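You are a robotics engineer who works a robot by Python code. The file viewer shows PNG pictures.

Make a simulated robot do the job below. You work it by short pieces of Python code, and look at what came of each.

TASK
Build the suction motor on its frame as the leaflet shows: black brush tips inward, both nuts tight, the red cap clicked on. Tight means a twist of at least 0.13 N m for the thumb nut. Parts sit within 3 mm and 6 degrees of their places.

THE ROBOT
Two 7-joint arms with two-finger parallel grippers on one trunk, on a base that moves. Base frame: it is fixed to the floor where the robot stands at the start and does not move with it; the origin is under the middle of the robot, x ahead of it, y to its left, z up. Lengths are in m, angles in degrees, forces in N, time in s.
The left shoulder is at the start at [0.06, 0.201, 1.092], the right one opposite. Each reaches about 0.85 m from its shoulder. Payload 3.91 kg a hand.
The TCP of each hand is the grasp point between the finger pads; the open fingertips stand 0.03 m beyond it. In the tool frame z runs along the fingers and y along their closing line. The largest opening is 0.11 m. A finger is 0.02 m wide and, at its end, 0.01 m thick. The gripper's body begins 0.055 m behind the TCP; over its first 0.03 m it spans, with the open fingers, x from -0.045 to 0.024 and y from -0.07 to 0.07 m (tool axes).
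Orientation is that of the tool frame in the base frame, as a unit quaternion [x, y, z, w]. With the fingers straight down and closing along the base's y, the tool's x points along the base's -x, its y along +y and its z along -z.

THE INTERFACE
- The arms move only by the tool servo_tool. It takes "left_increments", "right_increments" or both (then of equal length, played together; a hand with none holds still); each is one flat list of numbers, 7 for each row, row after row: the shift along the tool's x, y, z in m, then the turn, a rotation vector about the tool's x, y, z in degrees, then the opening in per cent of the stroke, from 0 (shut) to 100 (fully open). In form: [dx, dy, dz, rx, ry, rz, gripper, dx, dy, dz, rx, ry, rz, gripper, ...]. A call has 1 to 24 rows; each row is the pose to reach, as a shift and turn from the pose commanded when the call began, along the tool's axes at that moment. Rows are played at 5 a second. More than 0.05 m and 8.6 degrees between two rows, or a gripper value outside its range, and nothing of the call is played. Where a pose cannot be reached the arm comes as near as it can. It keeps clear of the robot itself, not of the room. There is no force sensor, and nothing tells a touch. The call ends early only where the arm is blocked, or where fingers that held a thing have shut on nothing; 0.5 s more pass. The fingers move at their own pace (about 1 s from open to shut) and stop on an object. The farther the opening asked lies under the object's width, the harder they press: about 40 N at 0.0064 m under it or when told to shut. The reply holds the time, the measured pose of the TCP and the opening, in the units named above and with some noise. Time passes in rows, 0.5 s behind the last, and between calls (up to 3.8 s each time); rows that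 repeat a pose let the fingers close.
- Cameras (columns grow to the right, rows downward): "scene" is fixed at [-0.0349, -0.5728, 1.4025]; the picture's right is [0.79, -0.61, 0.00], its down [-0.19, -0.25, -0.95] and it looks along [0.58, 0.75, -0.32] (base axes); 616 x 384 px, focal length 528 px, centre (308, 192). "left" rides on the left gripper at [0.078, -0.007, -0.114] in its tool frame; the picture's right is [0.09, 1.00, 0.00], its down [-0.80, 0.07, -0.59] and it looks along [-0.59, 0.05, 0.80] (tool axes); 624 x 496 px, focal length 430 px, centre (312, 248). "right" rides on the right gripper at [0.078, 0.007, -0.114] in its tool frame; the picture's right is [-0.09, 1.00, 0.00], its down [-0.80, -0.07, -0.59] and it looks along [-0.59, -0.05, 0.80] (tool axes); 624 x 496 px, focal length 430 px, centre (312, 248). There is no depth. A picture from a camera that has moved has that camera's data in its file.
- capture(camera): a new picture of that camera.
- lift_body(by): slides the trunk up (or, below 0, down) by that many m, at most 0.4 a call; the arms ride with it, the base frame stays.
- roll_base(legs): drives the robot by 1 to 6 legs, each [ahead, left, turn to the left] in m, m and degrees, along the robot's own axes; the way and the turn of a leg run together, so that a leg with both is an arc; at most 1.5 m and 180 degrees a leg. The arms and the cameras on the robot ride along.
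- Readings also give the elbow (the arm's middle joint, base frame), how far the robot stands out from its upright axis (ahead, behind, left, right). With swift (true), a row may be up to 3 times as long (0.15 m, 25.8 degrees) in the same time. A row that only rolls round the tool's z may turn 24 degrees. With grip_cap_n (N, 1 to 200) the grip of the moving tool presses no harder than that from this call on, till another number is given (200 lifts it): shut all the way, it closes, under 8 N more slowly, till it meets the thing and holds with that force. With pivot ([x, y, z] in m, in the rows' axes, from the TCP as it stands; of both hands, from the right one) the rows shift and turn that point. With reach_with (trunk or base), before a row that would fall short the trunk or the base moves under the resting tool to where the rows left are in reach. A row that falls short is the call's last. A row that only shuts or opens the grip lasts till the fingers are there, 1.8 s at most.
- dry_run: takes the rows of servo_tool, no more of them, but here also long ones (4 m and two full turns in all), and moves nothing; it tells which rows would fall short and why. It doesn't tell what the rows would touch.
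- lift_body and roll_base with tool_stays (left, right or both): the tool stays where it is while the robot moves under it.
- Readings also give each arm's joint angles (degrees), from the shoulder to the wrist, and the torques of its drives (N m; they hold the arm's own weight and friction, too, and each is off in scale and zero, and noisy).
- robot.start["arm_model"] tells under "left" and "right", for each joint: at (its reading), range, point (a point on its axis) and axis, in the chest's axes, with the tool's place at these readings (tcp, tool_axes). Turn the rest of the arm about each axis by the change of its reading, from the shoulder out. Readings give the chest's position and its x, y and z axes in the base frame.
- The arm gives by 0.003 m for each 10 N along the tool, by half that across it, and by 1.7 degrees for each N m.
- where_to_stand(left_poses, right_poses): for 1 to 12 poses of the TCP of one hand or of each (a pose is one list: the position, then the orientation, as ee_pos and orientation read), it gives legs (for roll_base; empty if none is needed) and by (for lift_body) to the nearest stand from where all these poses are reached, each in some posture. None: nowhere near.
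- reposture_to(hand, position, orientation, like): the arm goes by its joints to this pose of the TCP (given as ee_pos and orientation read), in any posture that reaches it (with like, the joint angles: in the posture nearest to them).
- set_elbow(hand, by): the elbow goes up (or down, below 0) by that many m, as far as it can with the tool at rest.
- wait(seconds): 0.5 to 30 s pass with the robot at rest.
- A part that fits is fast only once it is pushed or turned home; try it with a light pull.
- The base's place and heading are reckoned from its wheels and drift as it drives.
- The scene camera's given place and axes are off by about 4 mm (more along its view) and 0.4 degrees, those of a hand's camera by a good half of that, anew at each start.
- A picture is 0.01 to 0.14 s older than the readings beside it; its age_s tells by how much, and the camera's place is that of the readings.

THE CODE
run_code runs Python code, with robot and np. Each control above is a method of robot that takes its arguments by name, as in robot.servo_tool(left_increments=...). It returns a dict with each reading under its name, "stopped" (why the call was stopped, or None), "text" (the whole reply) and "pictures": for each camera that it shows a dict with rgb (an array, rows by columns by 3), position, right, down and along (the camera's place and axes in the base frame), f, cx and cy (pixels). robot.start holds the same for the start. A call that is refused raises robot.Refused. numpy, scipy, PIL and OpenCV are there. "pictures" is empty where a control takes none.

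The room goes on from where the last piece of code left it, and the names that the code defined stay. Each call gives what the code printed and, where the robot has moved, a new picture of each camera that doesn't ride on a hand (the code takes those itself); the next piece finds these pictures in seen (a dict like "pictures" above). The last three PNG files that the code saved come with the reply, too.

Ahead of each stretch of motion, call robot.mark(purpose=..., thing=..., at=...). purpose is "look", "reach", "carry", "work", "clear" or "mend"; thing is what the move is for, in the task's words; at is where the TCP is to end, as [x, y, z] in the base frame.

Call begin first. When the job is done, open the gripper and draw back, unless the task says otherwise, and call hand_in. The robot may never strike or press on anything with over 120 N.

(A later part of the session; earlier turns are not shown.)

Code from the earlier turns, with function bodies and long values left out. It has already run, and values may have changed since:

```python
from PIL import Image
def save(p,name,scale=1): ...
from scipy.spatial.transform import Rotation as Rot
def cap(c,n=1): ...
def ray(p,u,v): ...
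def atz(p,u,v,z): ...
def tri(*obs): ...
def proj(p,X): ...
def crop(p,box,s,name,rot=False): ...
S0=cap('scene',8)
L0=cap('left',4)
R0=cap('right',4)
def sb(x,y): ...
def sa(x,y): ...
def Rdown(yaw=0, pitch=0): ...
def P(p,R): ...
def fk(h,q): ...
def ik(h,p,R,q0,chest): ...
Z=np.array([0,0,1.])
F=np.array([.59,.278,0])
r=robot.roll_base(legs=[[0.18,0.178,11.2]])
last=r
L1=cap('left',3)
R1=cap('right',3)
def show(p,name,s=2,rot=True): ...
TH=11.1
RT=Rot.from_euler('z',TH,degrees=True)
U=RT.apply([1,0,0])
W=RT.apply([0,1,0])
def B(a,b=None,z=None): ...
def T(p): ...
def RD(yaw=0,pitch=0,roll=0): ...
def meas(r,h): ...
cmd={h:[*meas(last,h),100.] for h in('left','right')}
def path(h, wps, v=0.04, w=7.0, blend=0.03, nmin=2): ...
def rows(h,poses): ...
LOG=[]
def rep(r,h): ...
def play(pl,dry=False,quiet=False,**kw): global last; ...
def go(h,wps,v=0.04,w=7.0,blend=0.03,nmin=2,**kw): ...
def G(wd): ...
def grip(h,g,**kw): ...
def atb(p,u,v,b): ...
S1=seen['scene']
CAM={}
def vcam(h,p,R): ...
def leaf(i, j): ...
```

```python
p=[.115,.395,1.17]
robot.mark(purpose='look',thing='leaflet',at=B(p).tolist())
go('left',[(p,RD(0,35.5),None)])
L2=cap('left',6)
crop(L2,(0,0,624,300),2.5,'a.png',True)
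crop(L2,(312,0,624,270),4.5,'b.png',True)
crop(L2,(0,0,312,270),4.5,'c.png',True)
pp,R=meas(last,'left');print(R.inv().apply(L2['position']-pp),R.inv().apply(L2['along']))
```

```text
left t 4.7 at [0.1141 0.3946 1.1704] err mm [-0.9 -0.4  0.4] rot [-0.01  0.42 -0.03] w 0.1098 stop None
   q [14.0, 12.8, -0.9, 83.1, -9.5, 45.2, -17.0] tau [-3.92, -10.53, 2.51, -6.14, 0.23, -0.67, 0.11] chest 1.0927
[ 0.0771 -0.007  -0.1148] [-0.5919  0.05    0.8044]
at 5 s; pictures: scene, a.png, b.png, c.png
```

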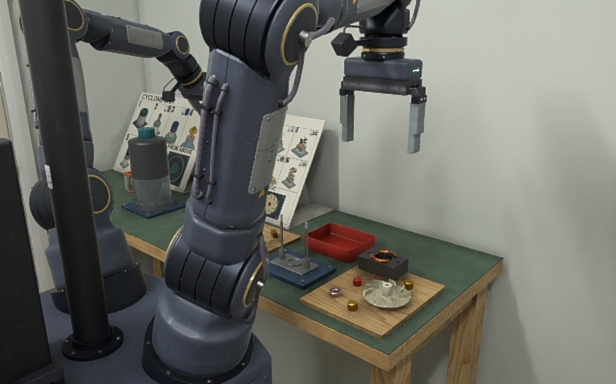

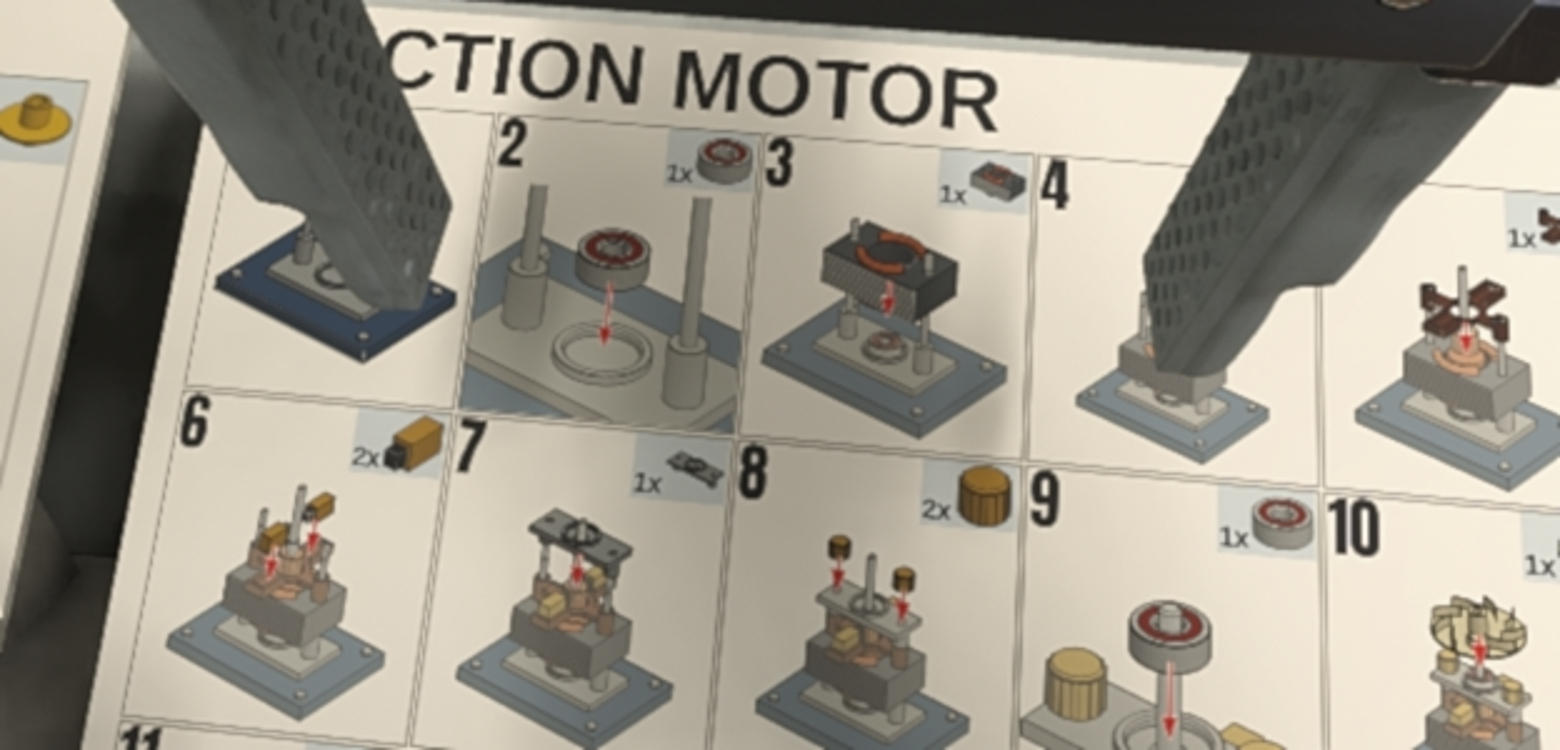

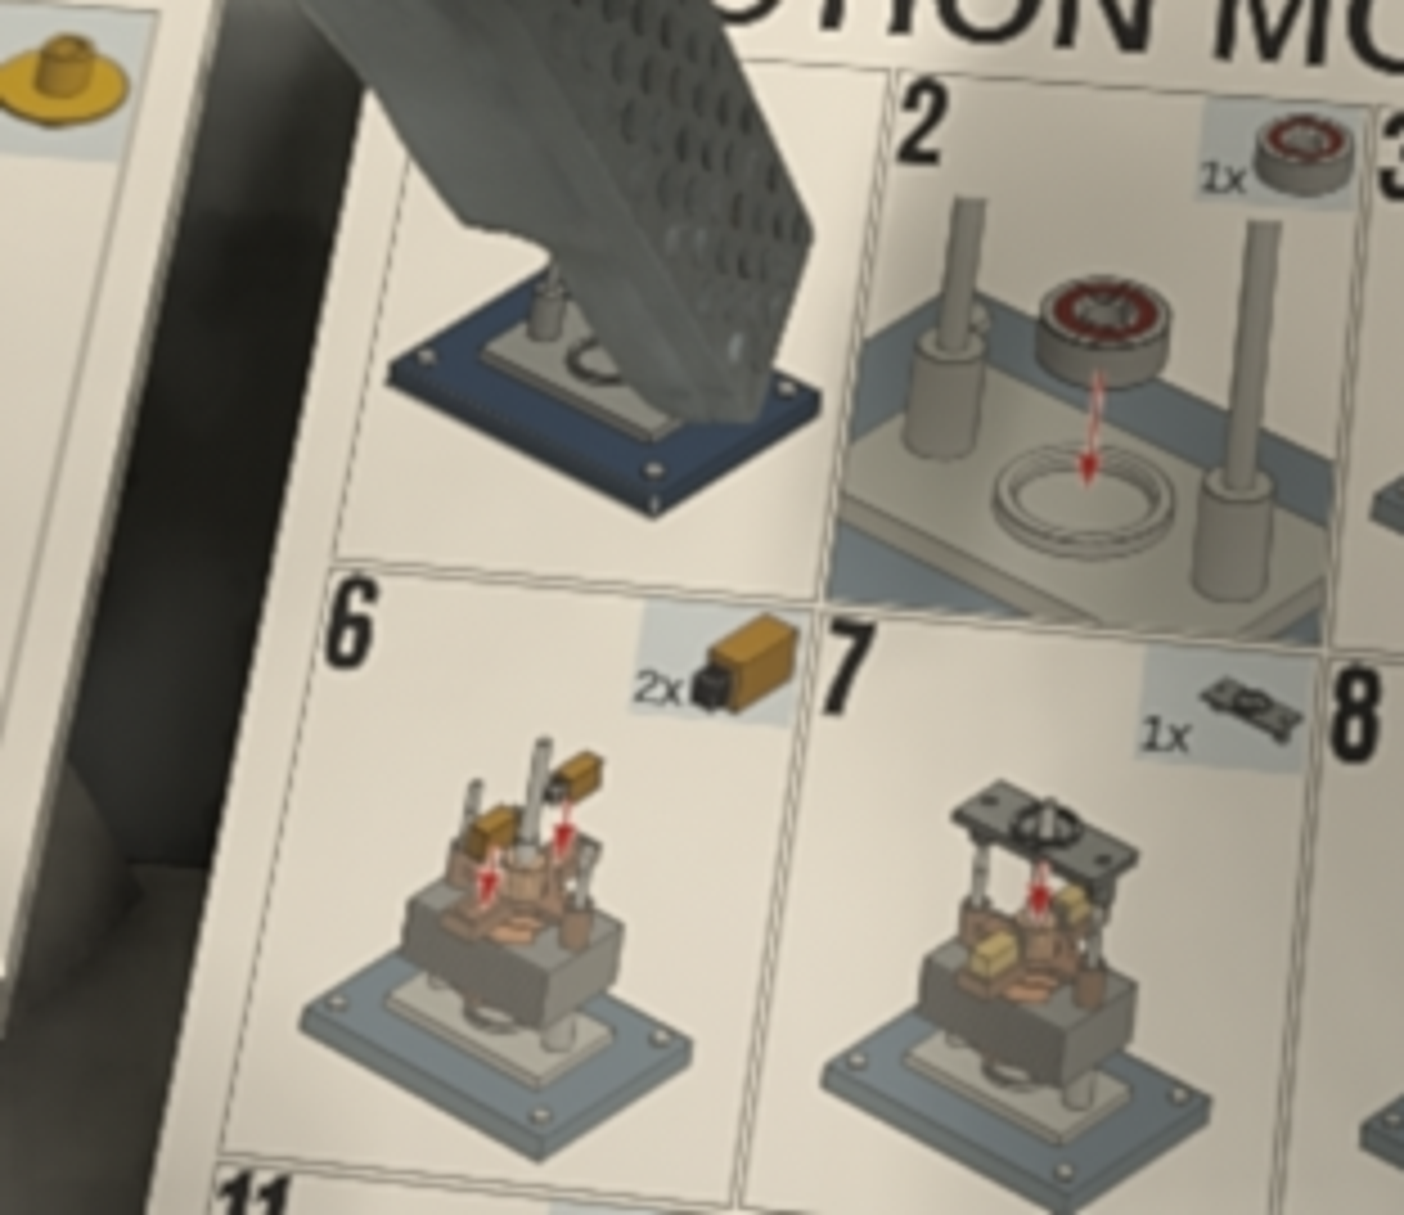

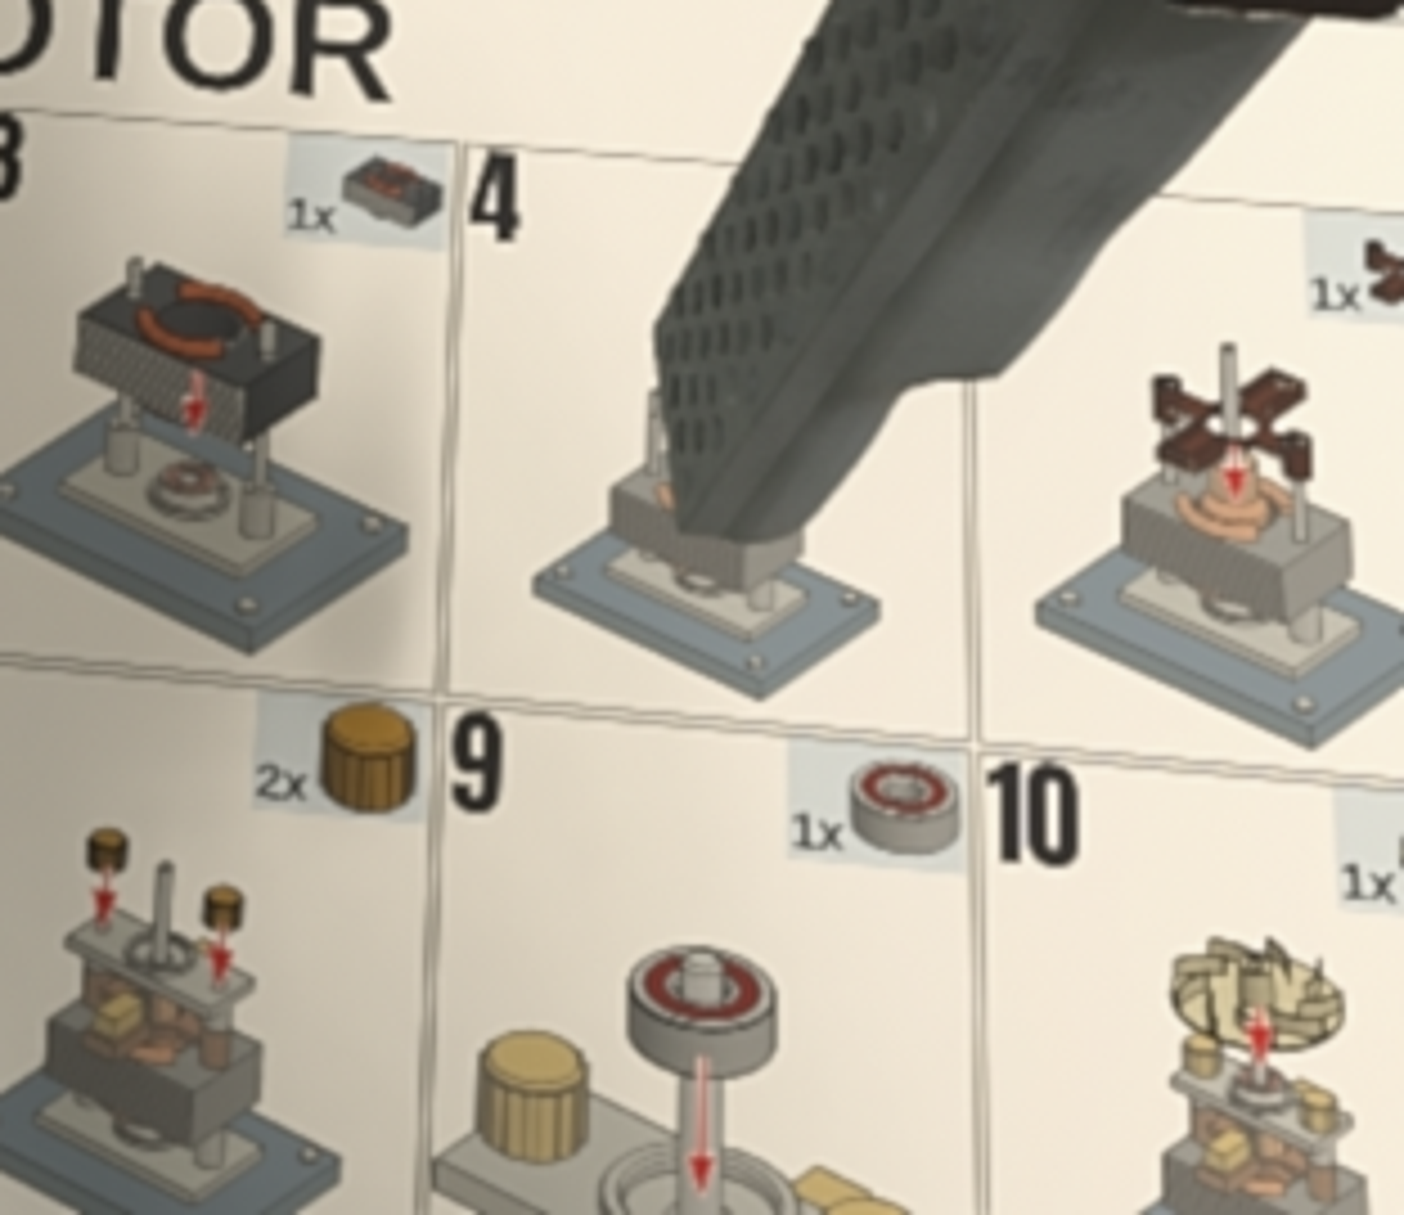

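```python
from PIL import ImageDraw
def gcrop(p,box,s,name,marks=(),step=10,gamma=1.0):
    x0,y0,x1,y1=box
    a=p['rgb']
    if gamma!=1: a=(255*(a/255.)**gamma).astype(np.uint8)
    im=Image.fromarray(a).crop(box);im=im.resize((int(im.width*s),int(im.height*s)),Image.BICUBIC);d=ImageDraw.Draw(im)
    for x in range(-(-x0//step)*step,x1,step):
        d.line([((x-x0)*s,0),((x-x0)*s,8)],fill=(0,255,255));d.text(((x-x0)*s+2,8),str(x),fill=(0,255,255))
    for y in range(-(-y0//step)*step,y1,step):
        d.line([(0,(y-y0)*s),(8,(y-y0)*s)],fill=(0,255,255));d.text((10,(y-y0)*s-5),str(y),fill=(0,255,255))
    for u,v in marks:
        X,Y=(u-x0)*s,(v-y0)*s;d.ellipse([X-1,Y-1,X+1,Y+1],fill=(0,255,0))
    im.save(name);return im
gcrop(S0,(245,205,345,295),12,'a.png',gamma=.8)
gcrop(S0,(320,240,425,320),12,'b.png',gamma=.7)
gcrop(S0,(185,185,285,265),12,'c.png',gamma=.7)
```

```text
at 5 s; pictures: a.png, b.png, c.png
```

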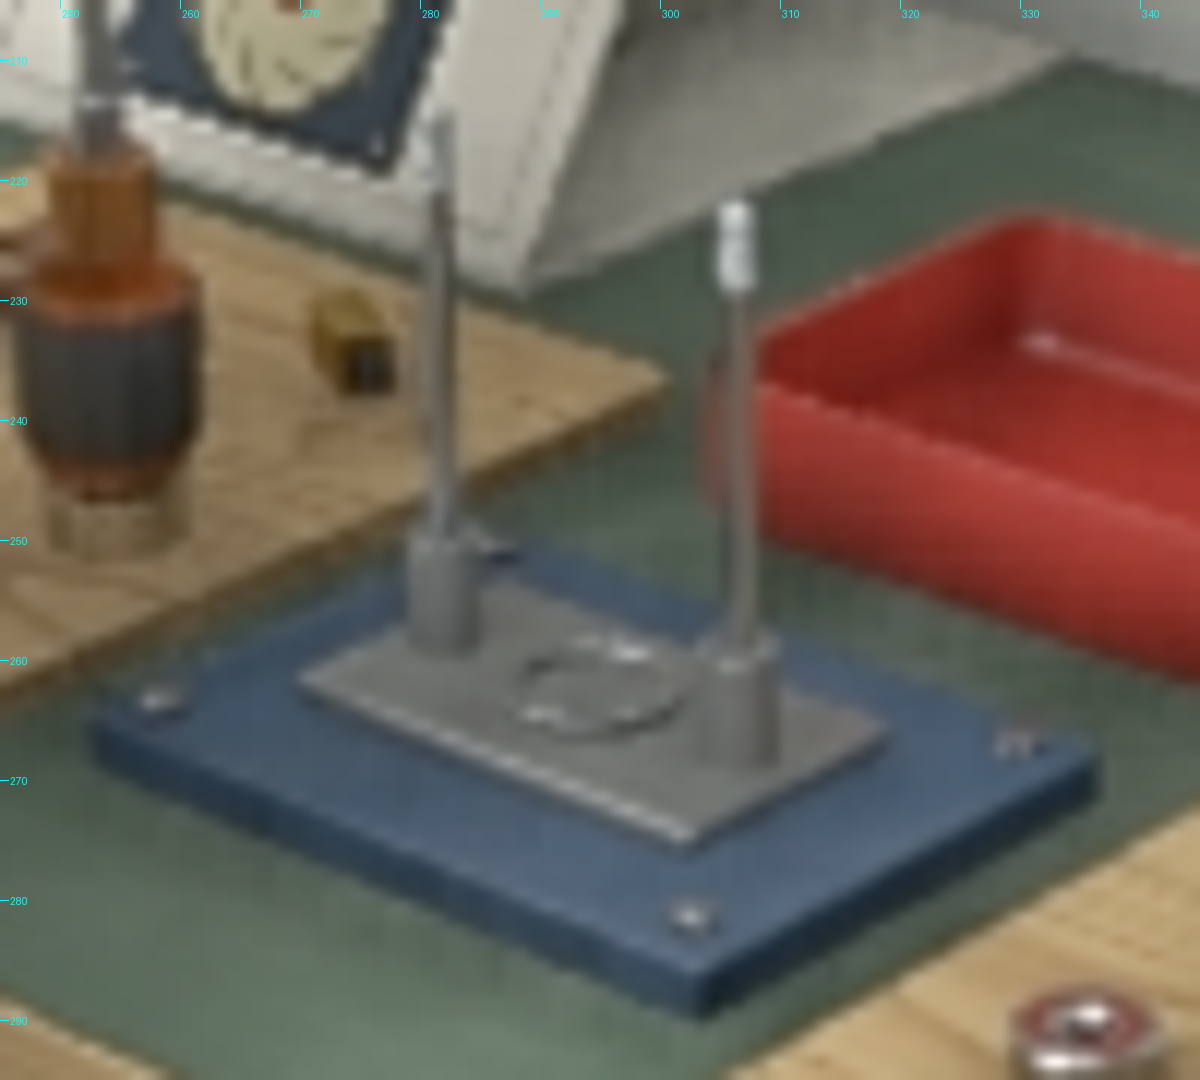

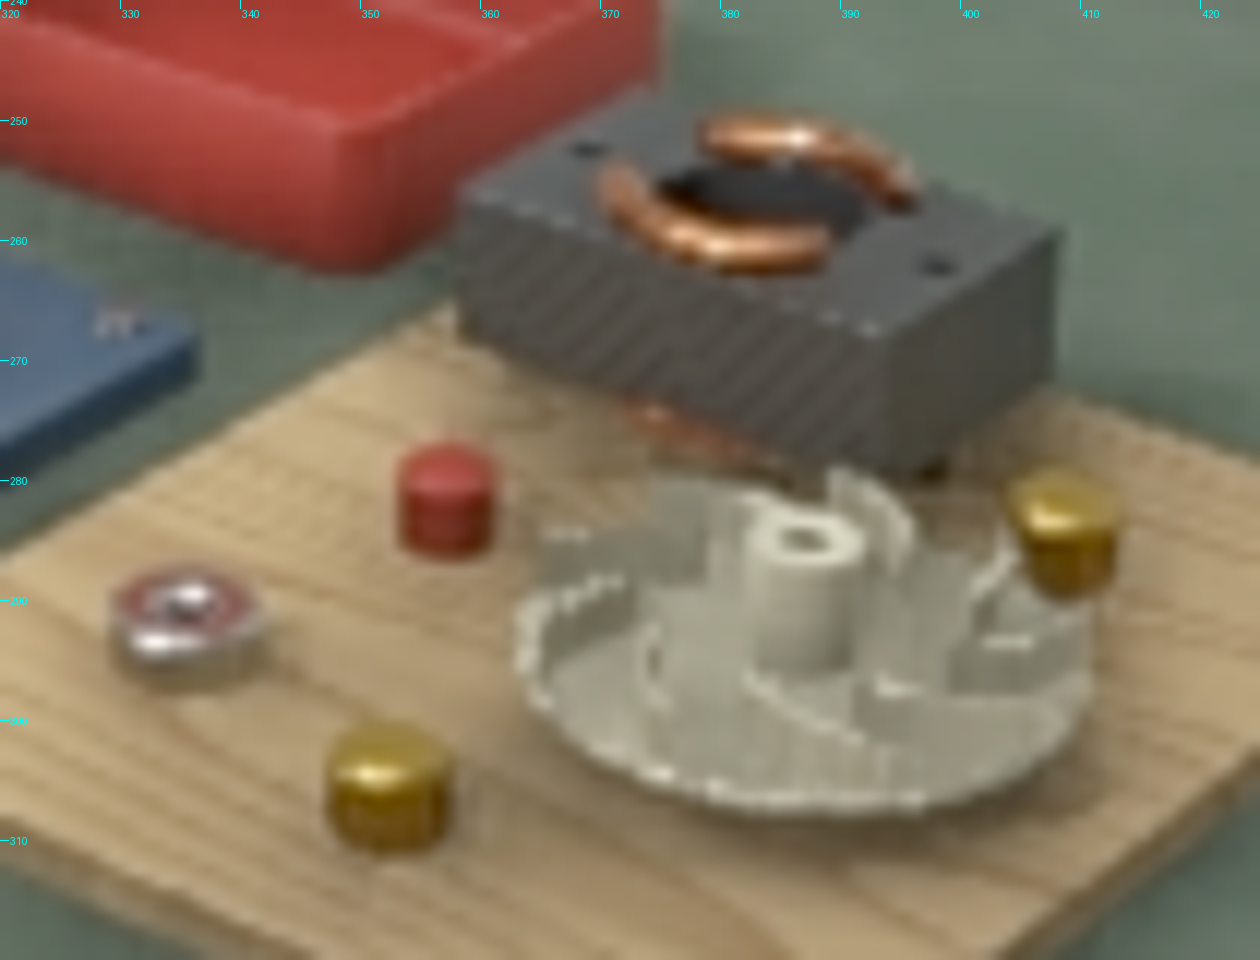

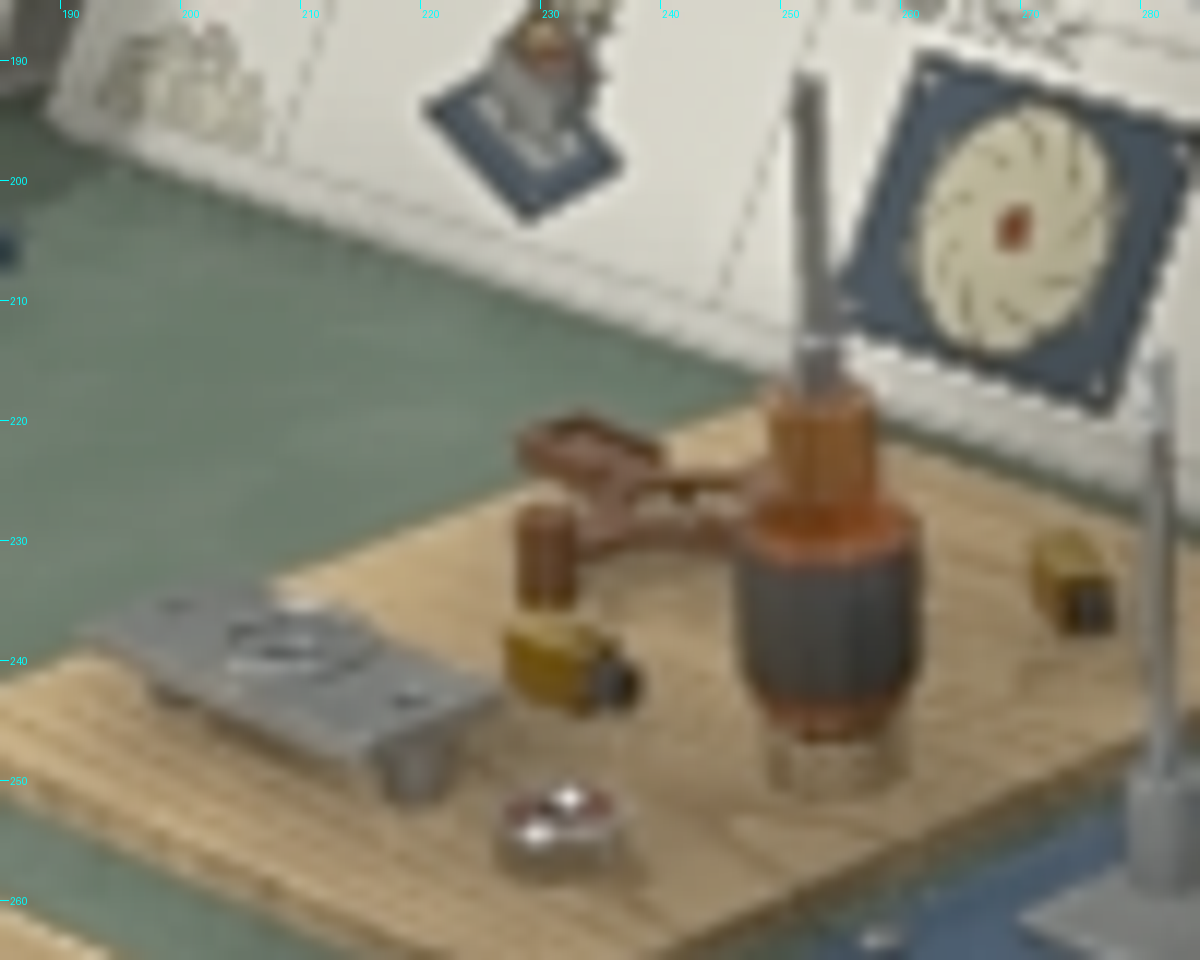

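```python
R1=cap('right',8)
gcrop(R1,(474,30,624,160),8,'a.png',gamma=.8)
gcrop(R1,(300,30,470,235),6,'b.png',gamma=.8)
gcrop(L1,(0,70,190,240),6,'c.png')
```

```text
at 5 s; pictures: a.png, b.png, c.png
```

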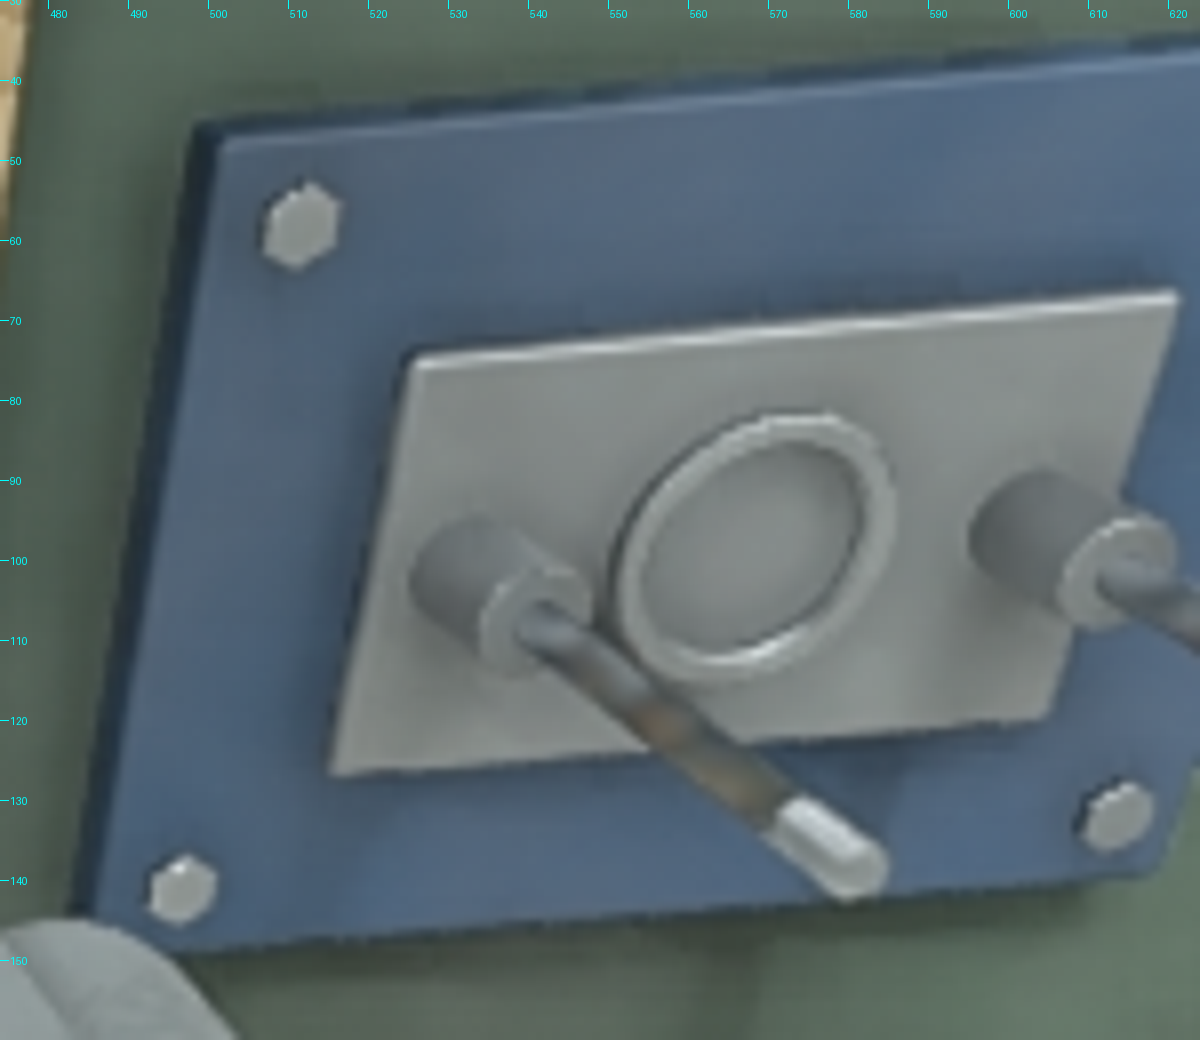

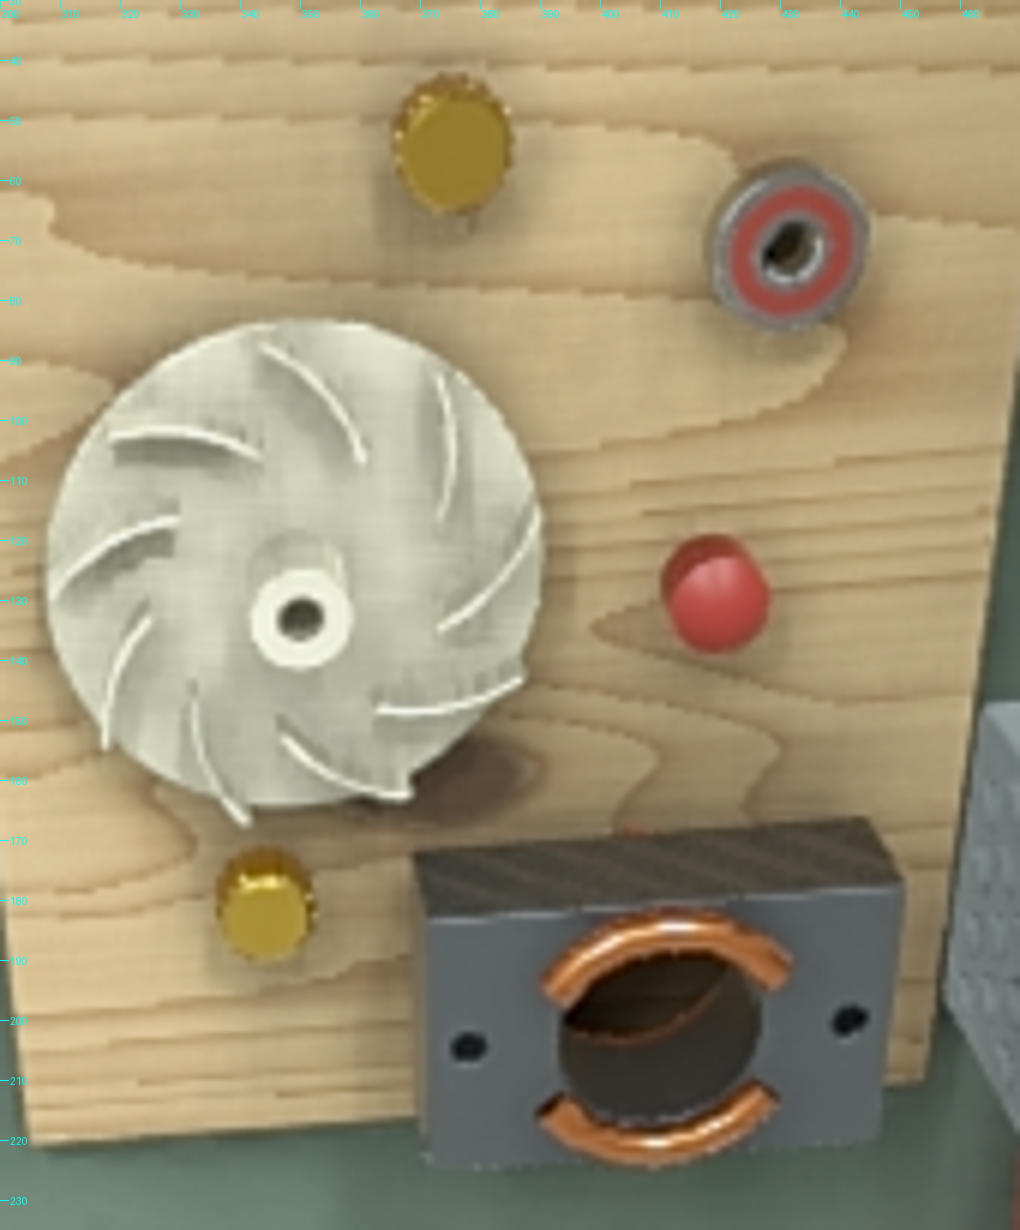

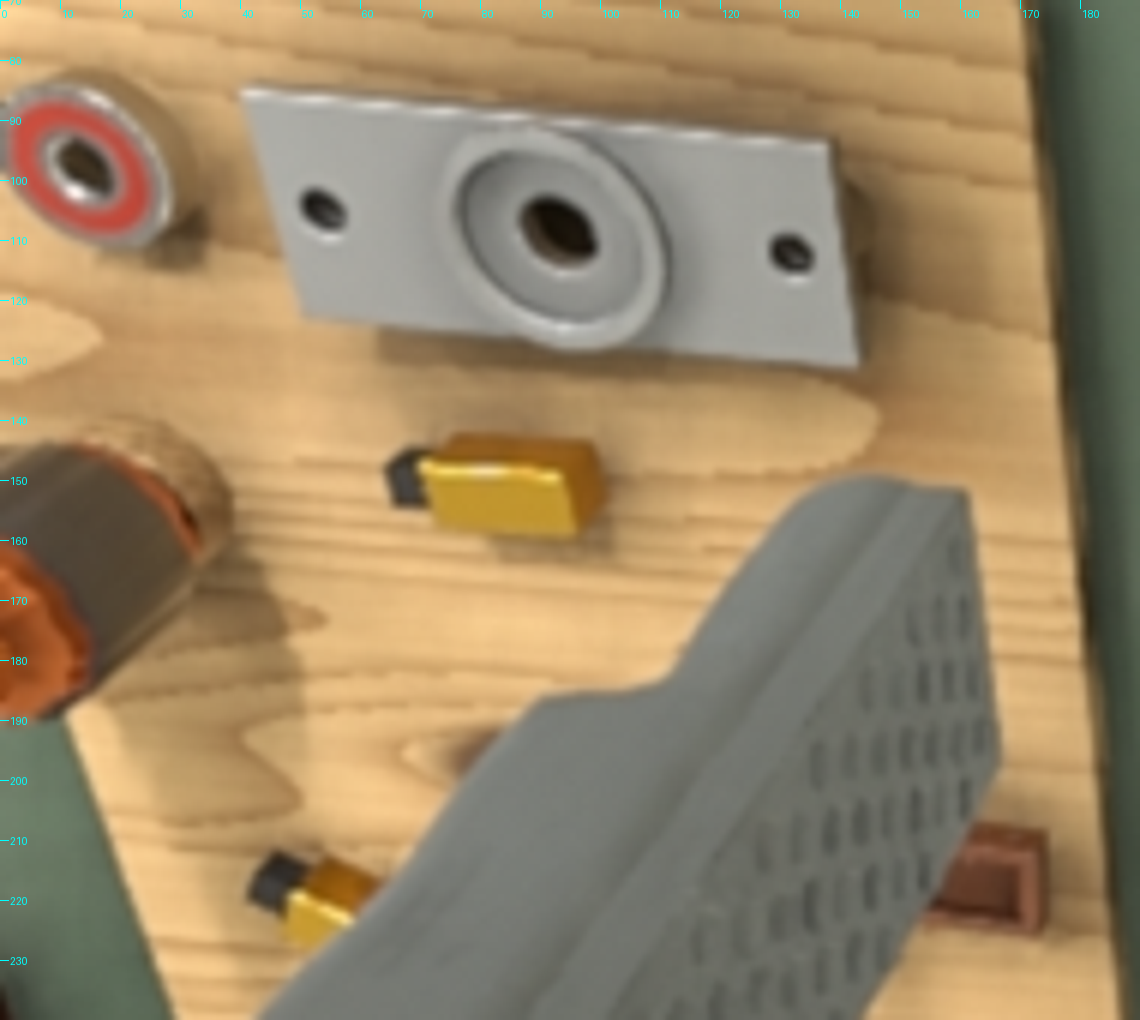

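```python
def px(box,s): return lambda x,y:(box[0]+x/s,box[1]+y/s)
sA=px((245,205),12);sB=px((320,240),12);sC=px((185,185),12)
rA=px((474,30),8);rB=px((300,30),6);lA=px((0,70),6)
OBS={}
PIC=dict(S0=S0,R1=R1,L1=L1,L0=L0)
def ob(n,**k): OBS.setdefault(n,{}).update(k)
ob('boltFR',S0=sA(691,915),R1=rA(302,227))
ob('boltBR',S0=sA(1018,740),R1=rA(183,890))
ob('boltBL',R1=rA(1119,817));ob('boltFL',S0=sA(160,698))
ob('plFR',S0=sA(686,836),R1=rA(416,360))
ob('plFL',S0=sA(298,680),R1=rA(1178,293))
ob('plBR',S0=sA(889,727),R1=rA(330,777))
ob('plBL',R1=rA(1047,716))
ob('seat',S0=sA(600,678),R1=rA(757,546))
ob('studR',S0=sA(736,205),R1=rA(859,873))
ob('studL',S0=sA(438,116))
ob('colR',S0=sA(740,650),R1=rA(535,618))
ob('colL',S0=sA(445,540),R1=rA(1117,570))
ob('bearA',S0=sB(186,605),R1=rB(792,250))
ob('nut1',S0=sB(389,755),R1=rB(455,150))
ob('nut2',S0=sB(1065,500),R1=rB(266,917))
ob('cap',S0=sB(447,467),R1=rB(720,603))
ob('fan',S0=sB(805,538),R1=rB(301,619))
ob('stR',S0=sB(937,265),R1=rB(468,1047))
ob('stL',S0=sB(589,149),R1=rB(849,1020))
ob('stFR',S0=sB(878,333),R1=rB(427,920))
ob('stFRb',S0=sB(878,490),R1=rB(414,853))
ob('stFL',S0=sB(458,190),R1=rB(904,882))
ob('stFLb',S0=sB(458,338),R1=rB(865,816))
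ob('stBR',S0=sB(1062,228),R1=rB(428,1170))
ob('bearB',S0=sC(560,810),L1=lA(84,167))
ob('brR',S0=sC(407,700),L1=lA(323,209))
ob('brL',S0=sC(177,607),L1=lA(791,254))
ob('brFR',S0=sC(350,745),L1=lA(242,92))
ob('brBR',S0=sC(505,688),L1=lA(303,316))
for n,o in OBS.items():
    if len(o)>1:
        x,e=tri(*[(PIC[k],*uv) for k,uv in o.items()]);print(n,T(x),e)
```

```text
boltFR [-0.0594 -0.0725  0.8916] [0.0022, 0.0022]
boltBR [ 0.0296 -0.0723  0.8907] [0.002, 0.002]
plFR [-0.0424 -0.0562  0.8944] [0.0023, 0.0023]
plFL [-0.0425  0.0386  0.8943] [0.0024, 0.0024]
plBR [ 0.0129 -0.0562  0.8944] [0.0019, 0.0019]
seat [-0.0162 -0.0108  0.9009] [0.0033, 0.0033]
studR [-0.0158 -0.045   1.0008] [0.0019, 0.0019]
colR [-0.0152 -0.0445  0.9163] [0.0025, 0.0025]
colL [-0.015   0.0276  0.9161] [0.0026, 0.0026]
bearA [-0.0549 -0.1538  0.8979] [0.0024, 0.0024]
nut1 [-0.077  -0.211   0.9018] [0.0021, 0.0021]
nut2 [ 0.0614 -0.248   0.9024] [0.0018, 0.0018]
cap [ 0.0048 -0.1628  0.902 ] [0.002, 0.002]
fan [-0.0062 -0.24    0.9203] [0.0018, 0.0018]
stR [ 0.0796 -0.211   0.927 ] [0.0015, 0.0015]
stL [ 0.0805 -0.1383  0.9263] [0.0018, 0.0018]
stFR [ 0.0505 -0.2183  0.9277] [0.0008, 0.0008]
stFRb [ 0.0522 -0.2181  0.8977] [0.0016, 0.0016]
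stFL [ 0.0515 -0.1309  0.9264] [0.0017, 0.0017]
stFLb [ 0.0521 -0.1311  0.8977] [0.0019, 0.0019]
stBR [ 0.108  -0.2186  0.926 ] [0.0013, 0.0013]
bearB [-0.0667  0.1343  0.8942] [0.0008, 0.0008]
brR [-0.0677  0.1765  0.905 ] [0.0006, 0.0006]
brL [-0.067   0.2478  0.9044] [0.0003, 0.0003]
brFR [-0.086   0.1696  0.9047] [0.0008, 0.0008]
brBR [-0.0497  0.1684  0.9041] [0.0003, 0.0003]
at 5 s; pictures: none, as the robot has not moved
```

```python
p0,Rr0=meas(robot.start,'right')
def tp(x,y,z): return proj(S0,p0+Rr0.apply([x,y,z]))
box=(325,30,525,260);s=5.5
im=gcrop(S0,box,s,'a.png',gamma=.6);d=ImageDraw.Draw(im)
def ln(d,box,s,pts,col=(0,255,0)): d.line([((u-box[0])*s,(v-box[1])*s) for u,v in pts],fill=col)
for z,c in((-.055,(0,255,0)),(-.085,(255,0,0))):
    ln(d,box,s,[tp(x,y,z) for x,y in((.024,.07),(.024,-.07),(-.045,-.07),(-.045,.07),(.024,.07))],c)
for y in(.055,-.055): ln(d,box,s,[tp(.01,y,-.055),tp(.01,y,.03),tp(-.01,y,.03),tp(-.01,y,-.055)],(255,255,0))
im.save('b.png')
S1=cap('scene',6);gcrop(S1,(320,20,450,160),8,'c.png',gamma=.6)
```

```text
at 5 s; pictures: a.png, b.png, c.png
```

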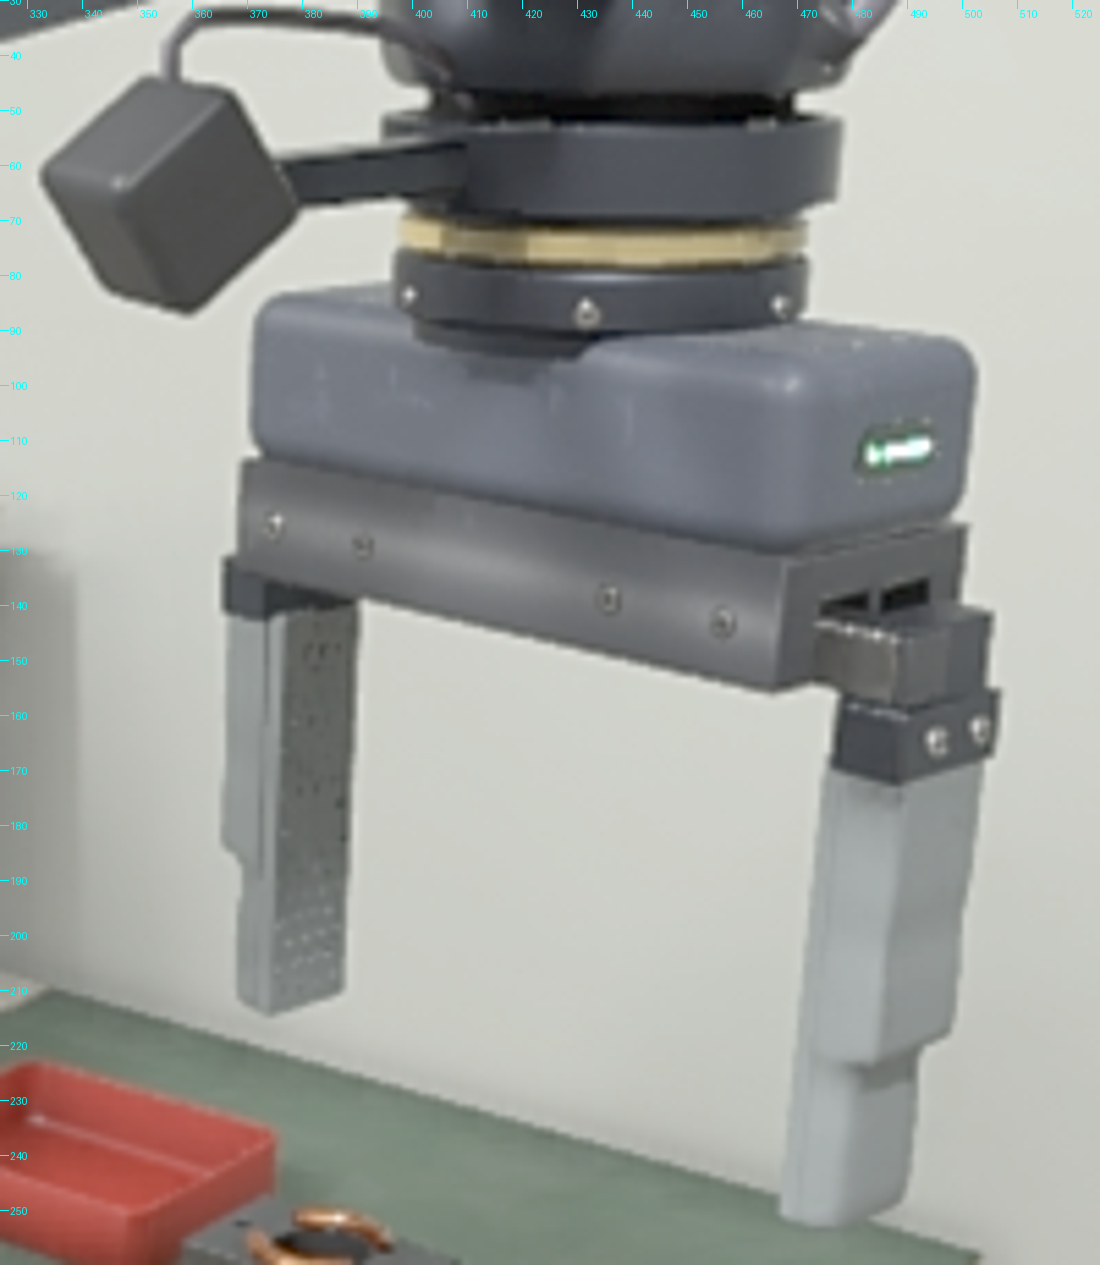

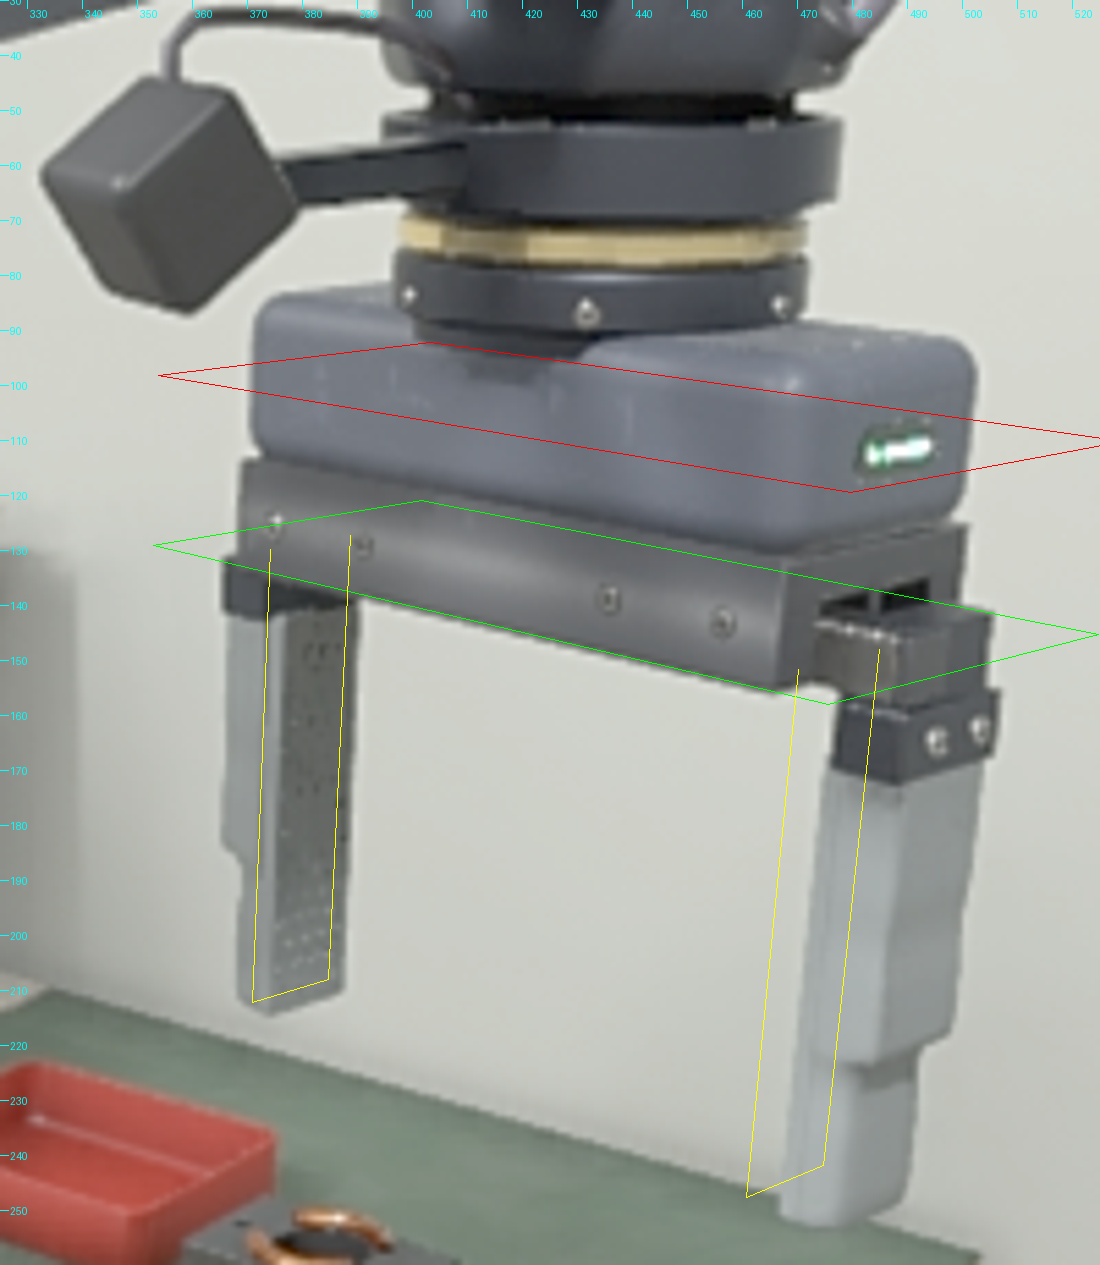

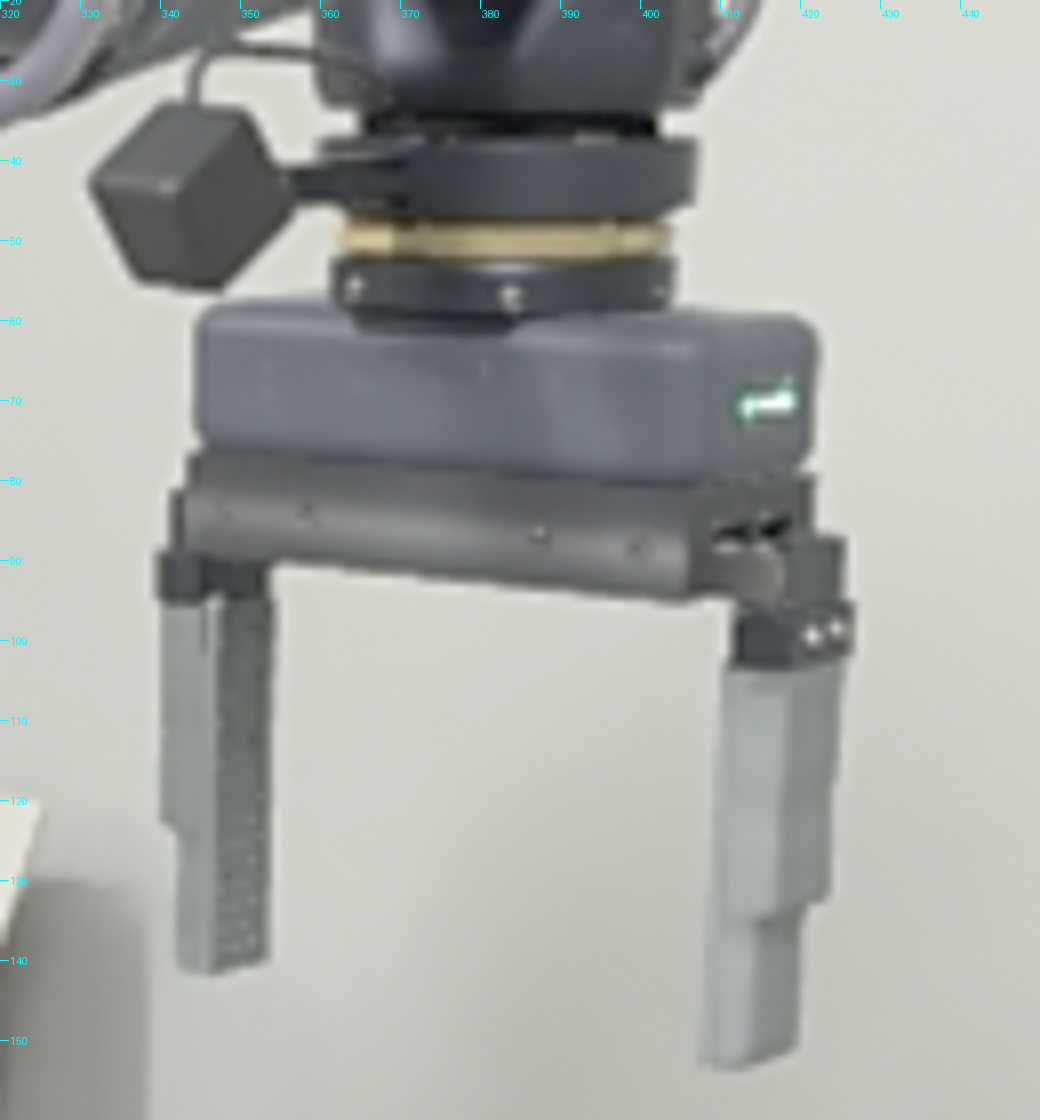

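```python
NOM={'left':np.array([.078,-.007,-.114]),'right':np.array([.078,.007,-.114])}
def orth(p):
    return Rot.from_matrix(np.array([p['right'],p['down'],p['along']]).T)
STAT={'left':[],'right':[]}
def snap(h,name,n=6):
    p=cap(h,n);PIC[name]=p;p['hand']=h;p['cmd']=list(cmd[h]);p['width']=last[h+'_width']
    pp,R=meas(last,h);p['meas']=(pp,R);Rc=orth(p)
    a=R.inv().apply(p['position']-pp);b=cmd[h][1].inv().apply(p['position']-cmd[h][0])
    STAT[h].append((a,R.inv()*Rc))
    R0c=orth(CAM[h])
    print(name,'cam in meas tool',a,(R.inv()*Rc*R0c.inv()).as_rotvec(degrees=True).round(2),'in cmd tool',b,(cmd[h][1].inv()*Rc*R0c.inv()).as_rotvec(degrees=True).round(2))
    return p
p=[-.055,-.154,.985]
robot.mark(purpose='reach',thing='lower bearing',at=B(-.055,-.154,.92).tolist())
go('right',[(p,RD(-90),G(.05))],w=8)
R2=snap('right','R2');gcrop(R2,(0,0,624,320),2.4,'a.png',step=50)
```

```text
right t 8.7 at [-0.0544 -0.1528  0.9838] err mm [ 0.6  1.2 -1.2] rot [ 0.07 -0.09 -0.23] w 0.0489 stop None
   q [-24.4, 23.0, -12.8, 116.9, -20.1, 46.7, 117.3] tau [-3.25, -11.31, 1.78, -4.15, 0.01, 0.05, -0.05] chest 1.0917
R2 cam in meas tool [ 0.0786  0.0079 -0.1153] [ 0.11 -0.06  0.04] in cmd tool [ 0.0796  0.0086 -0.1142] [0.02 0.01 0.26]
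at 9 s; pictures: scene, a.png
```

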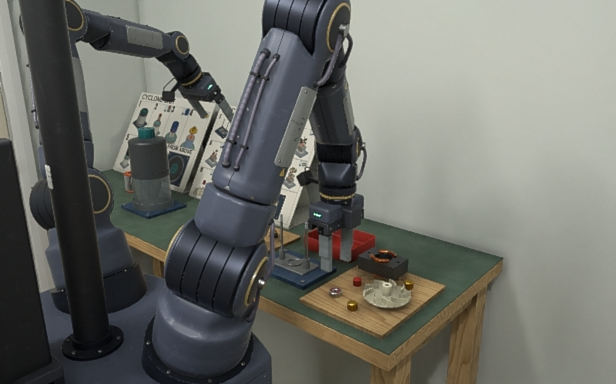

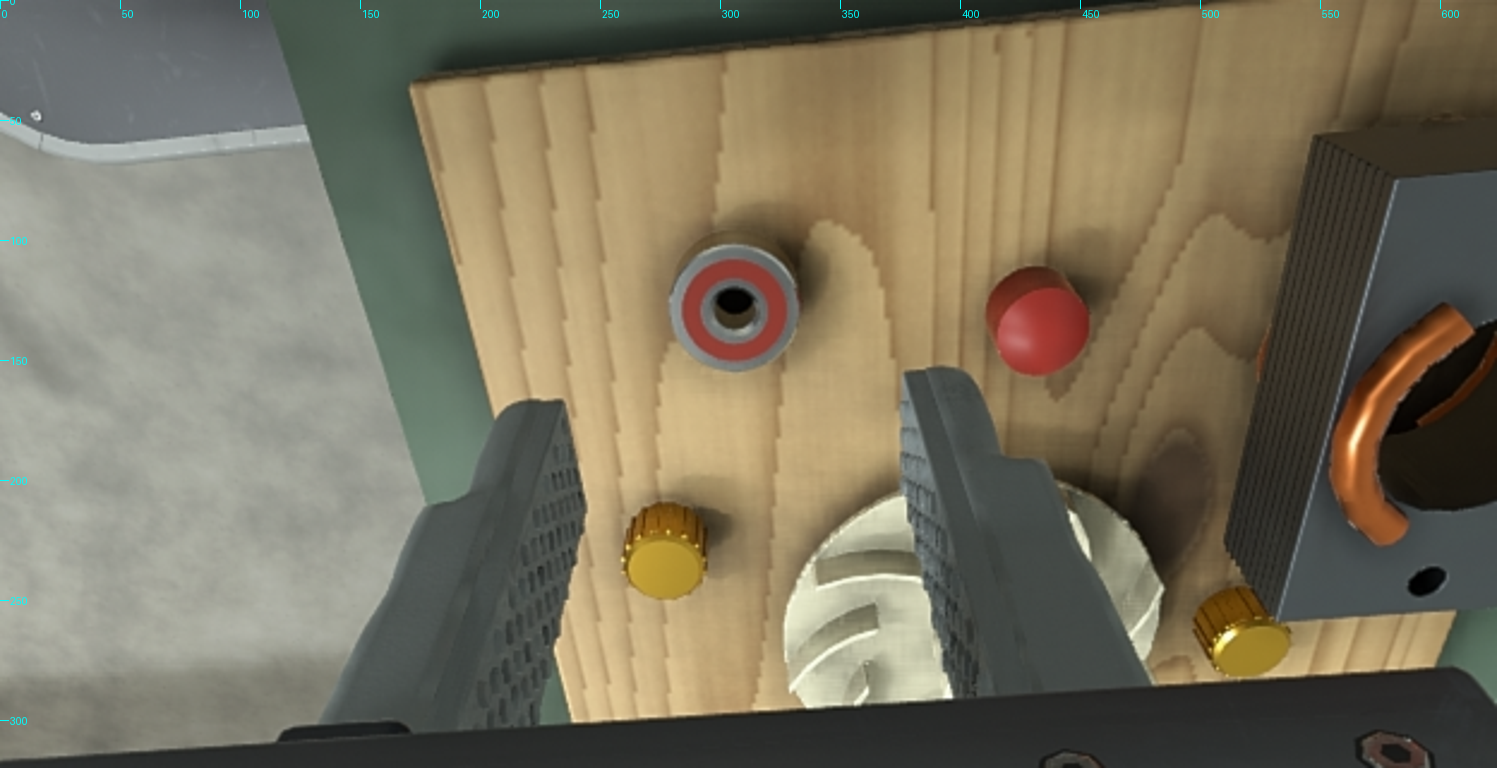

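```python
S2=cap('scene',6);gcrop(S2,(260,160,400,310),7,'a.png',gamma=.6)
gcrop(R2,(200,90,470,260),5.5,'b.png',gamma=.8)
gcrop(R2,(480,40,624,300),4.5,'c.png',gamma=.7)
```

```text
at 9 s; pictures: a.png, b.png, c.png
```

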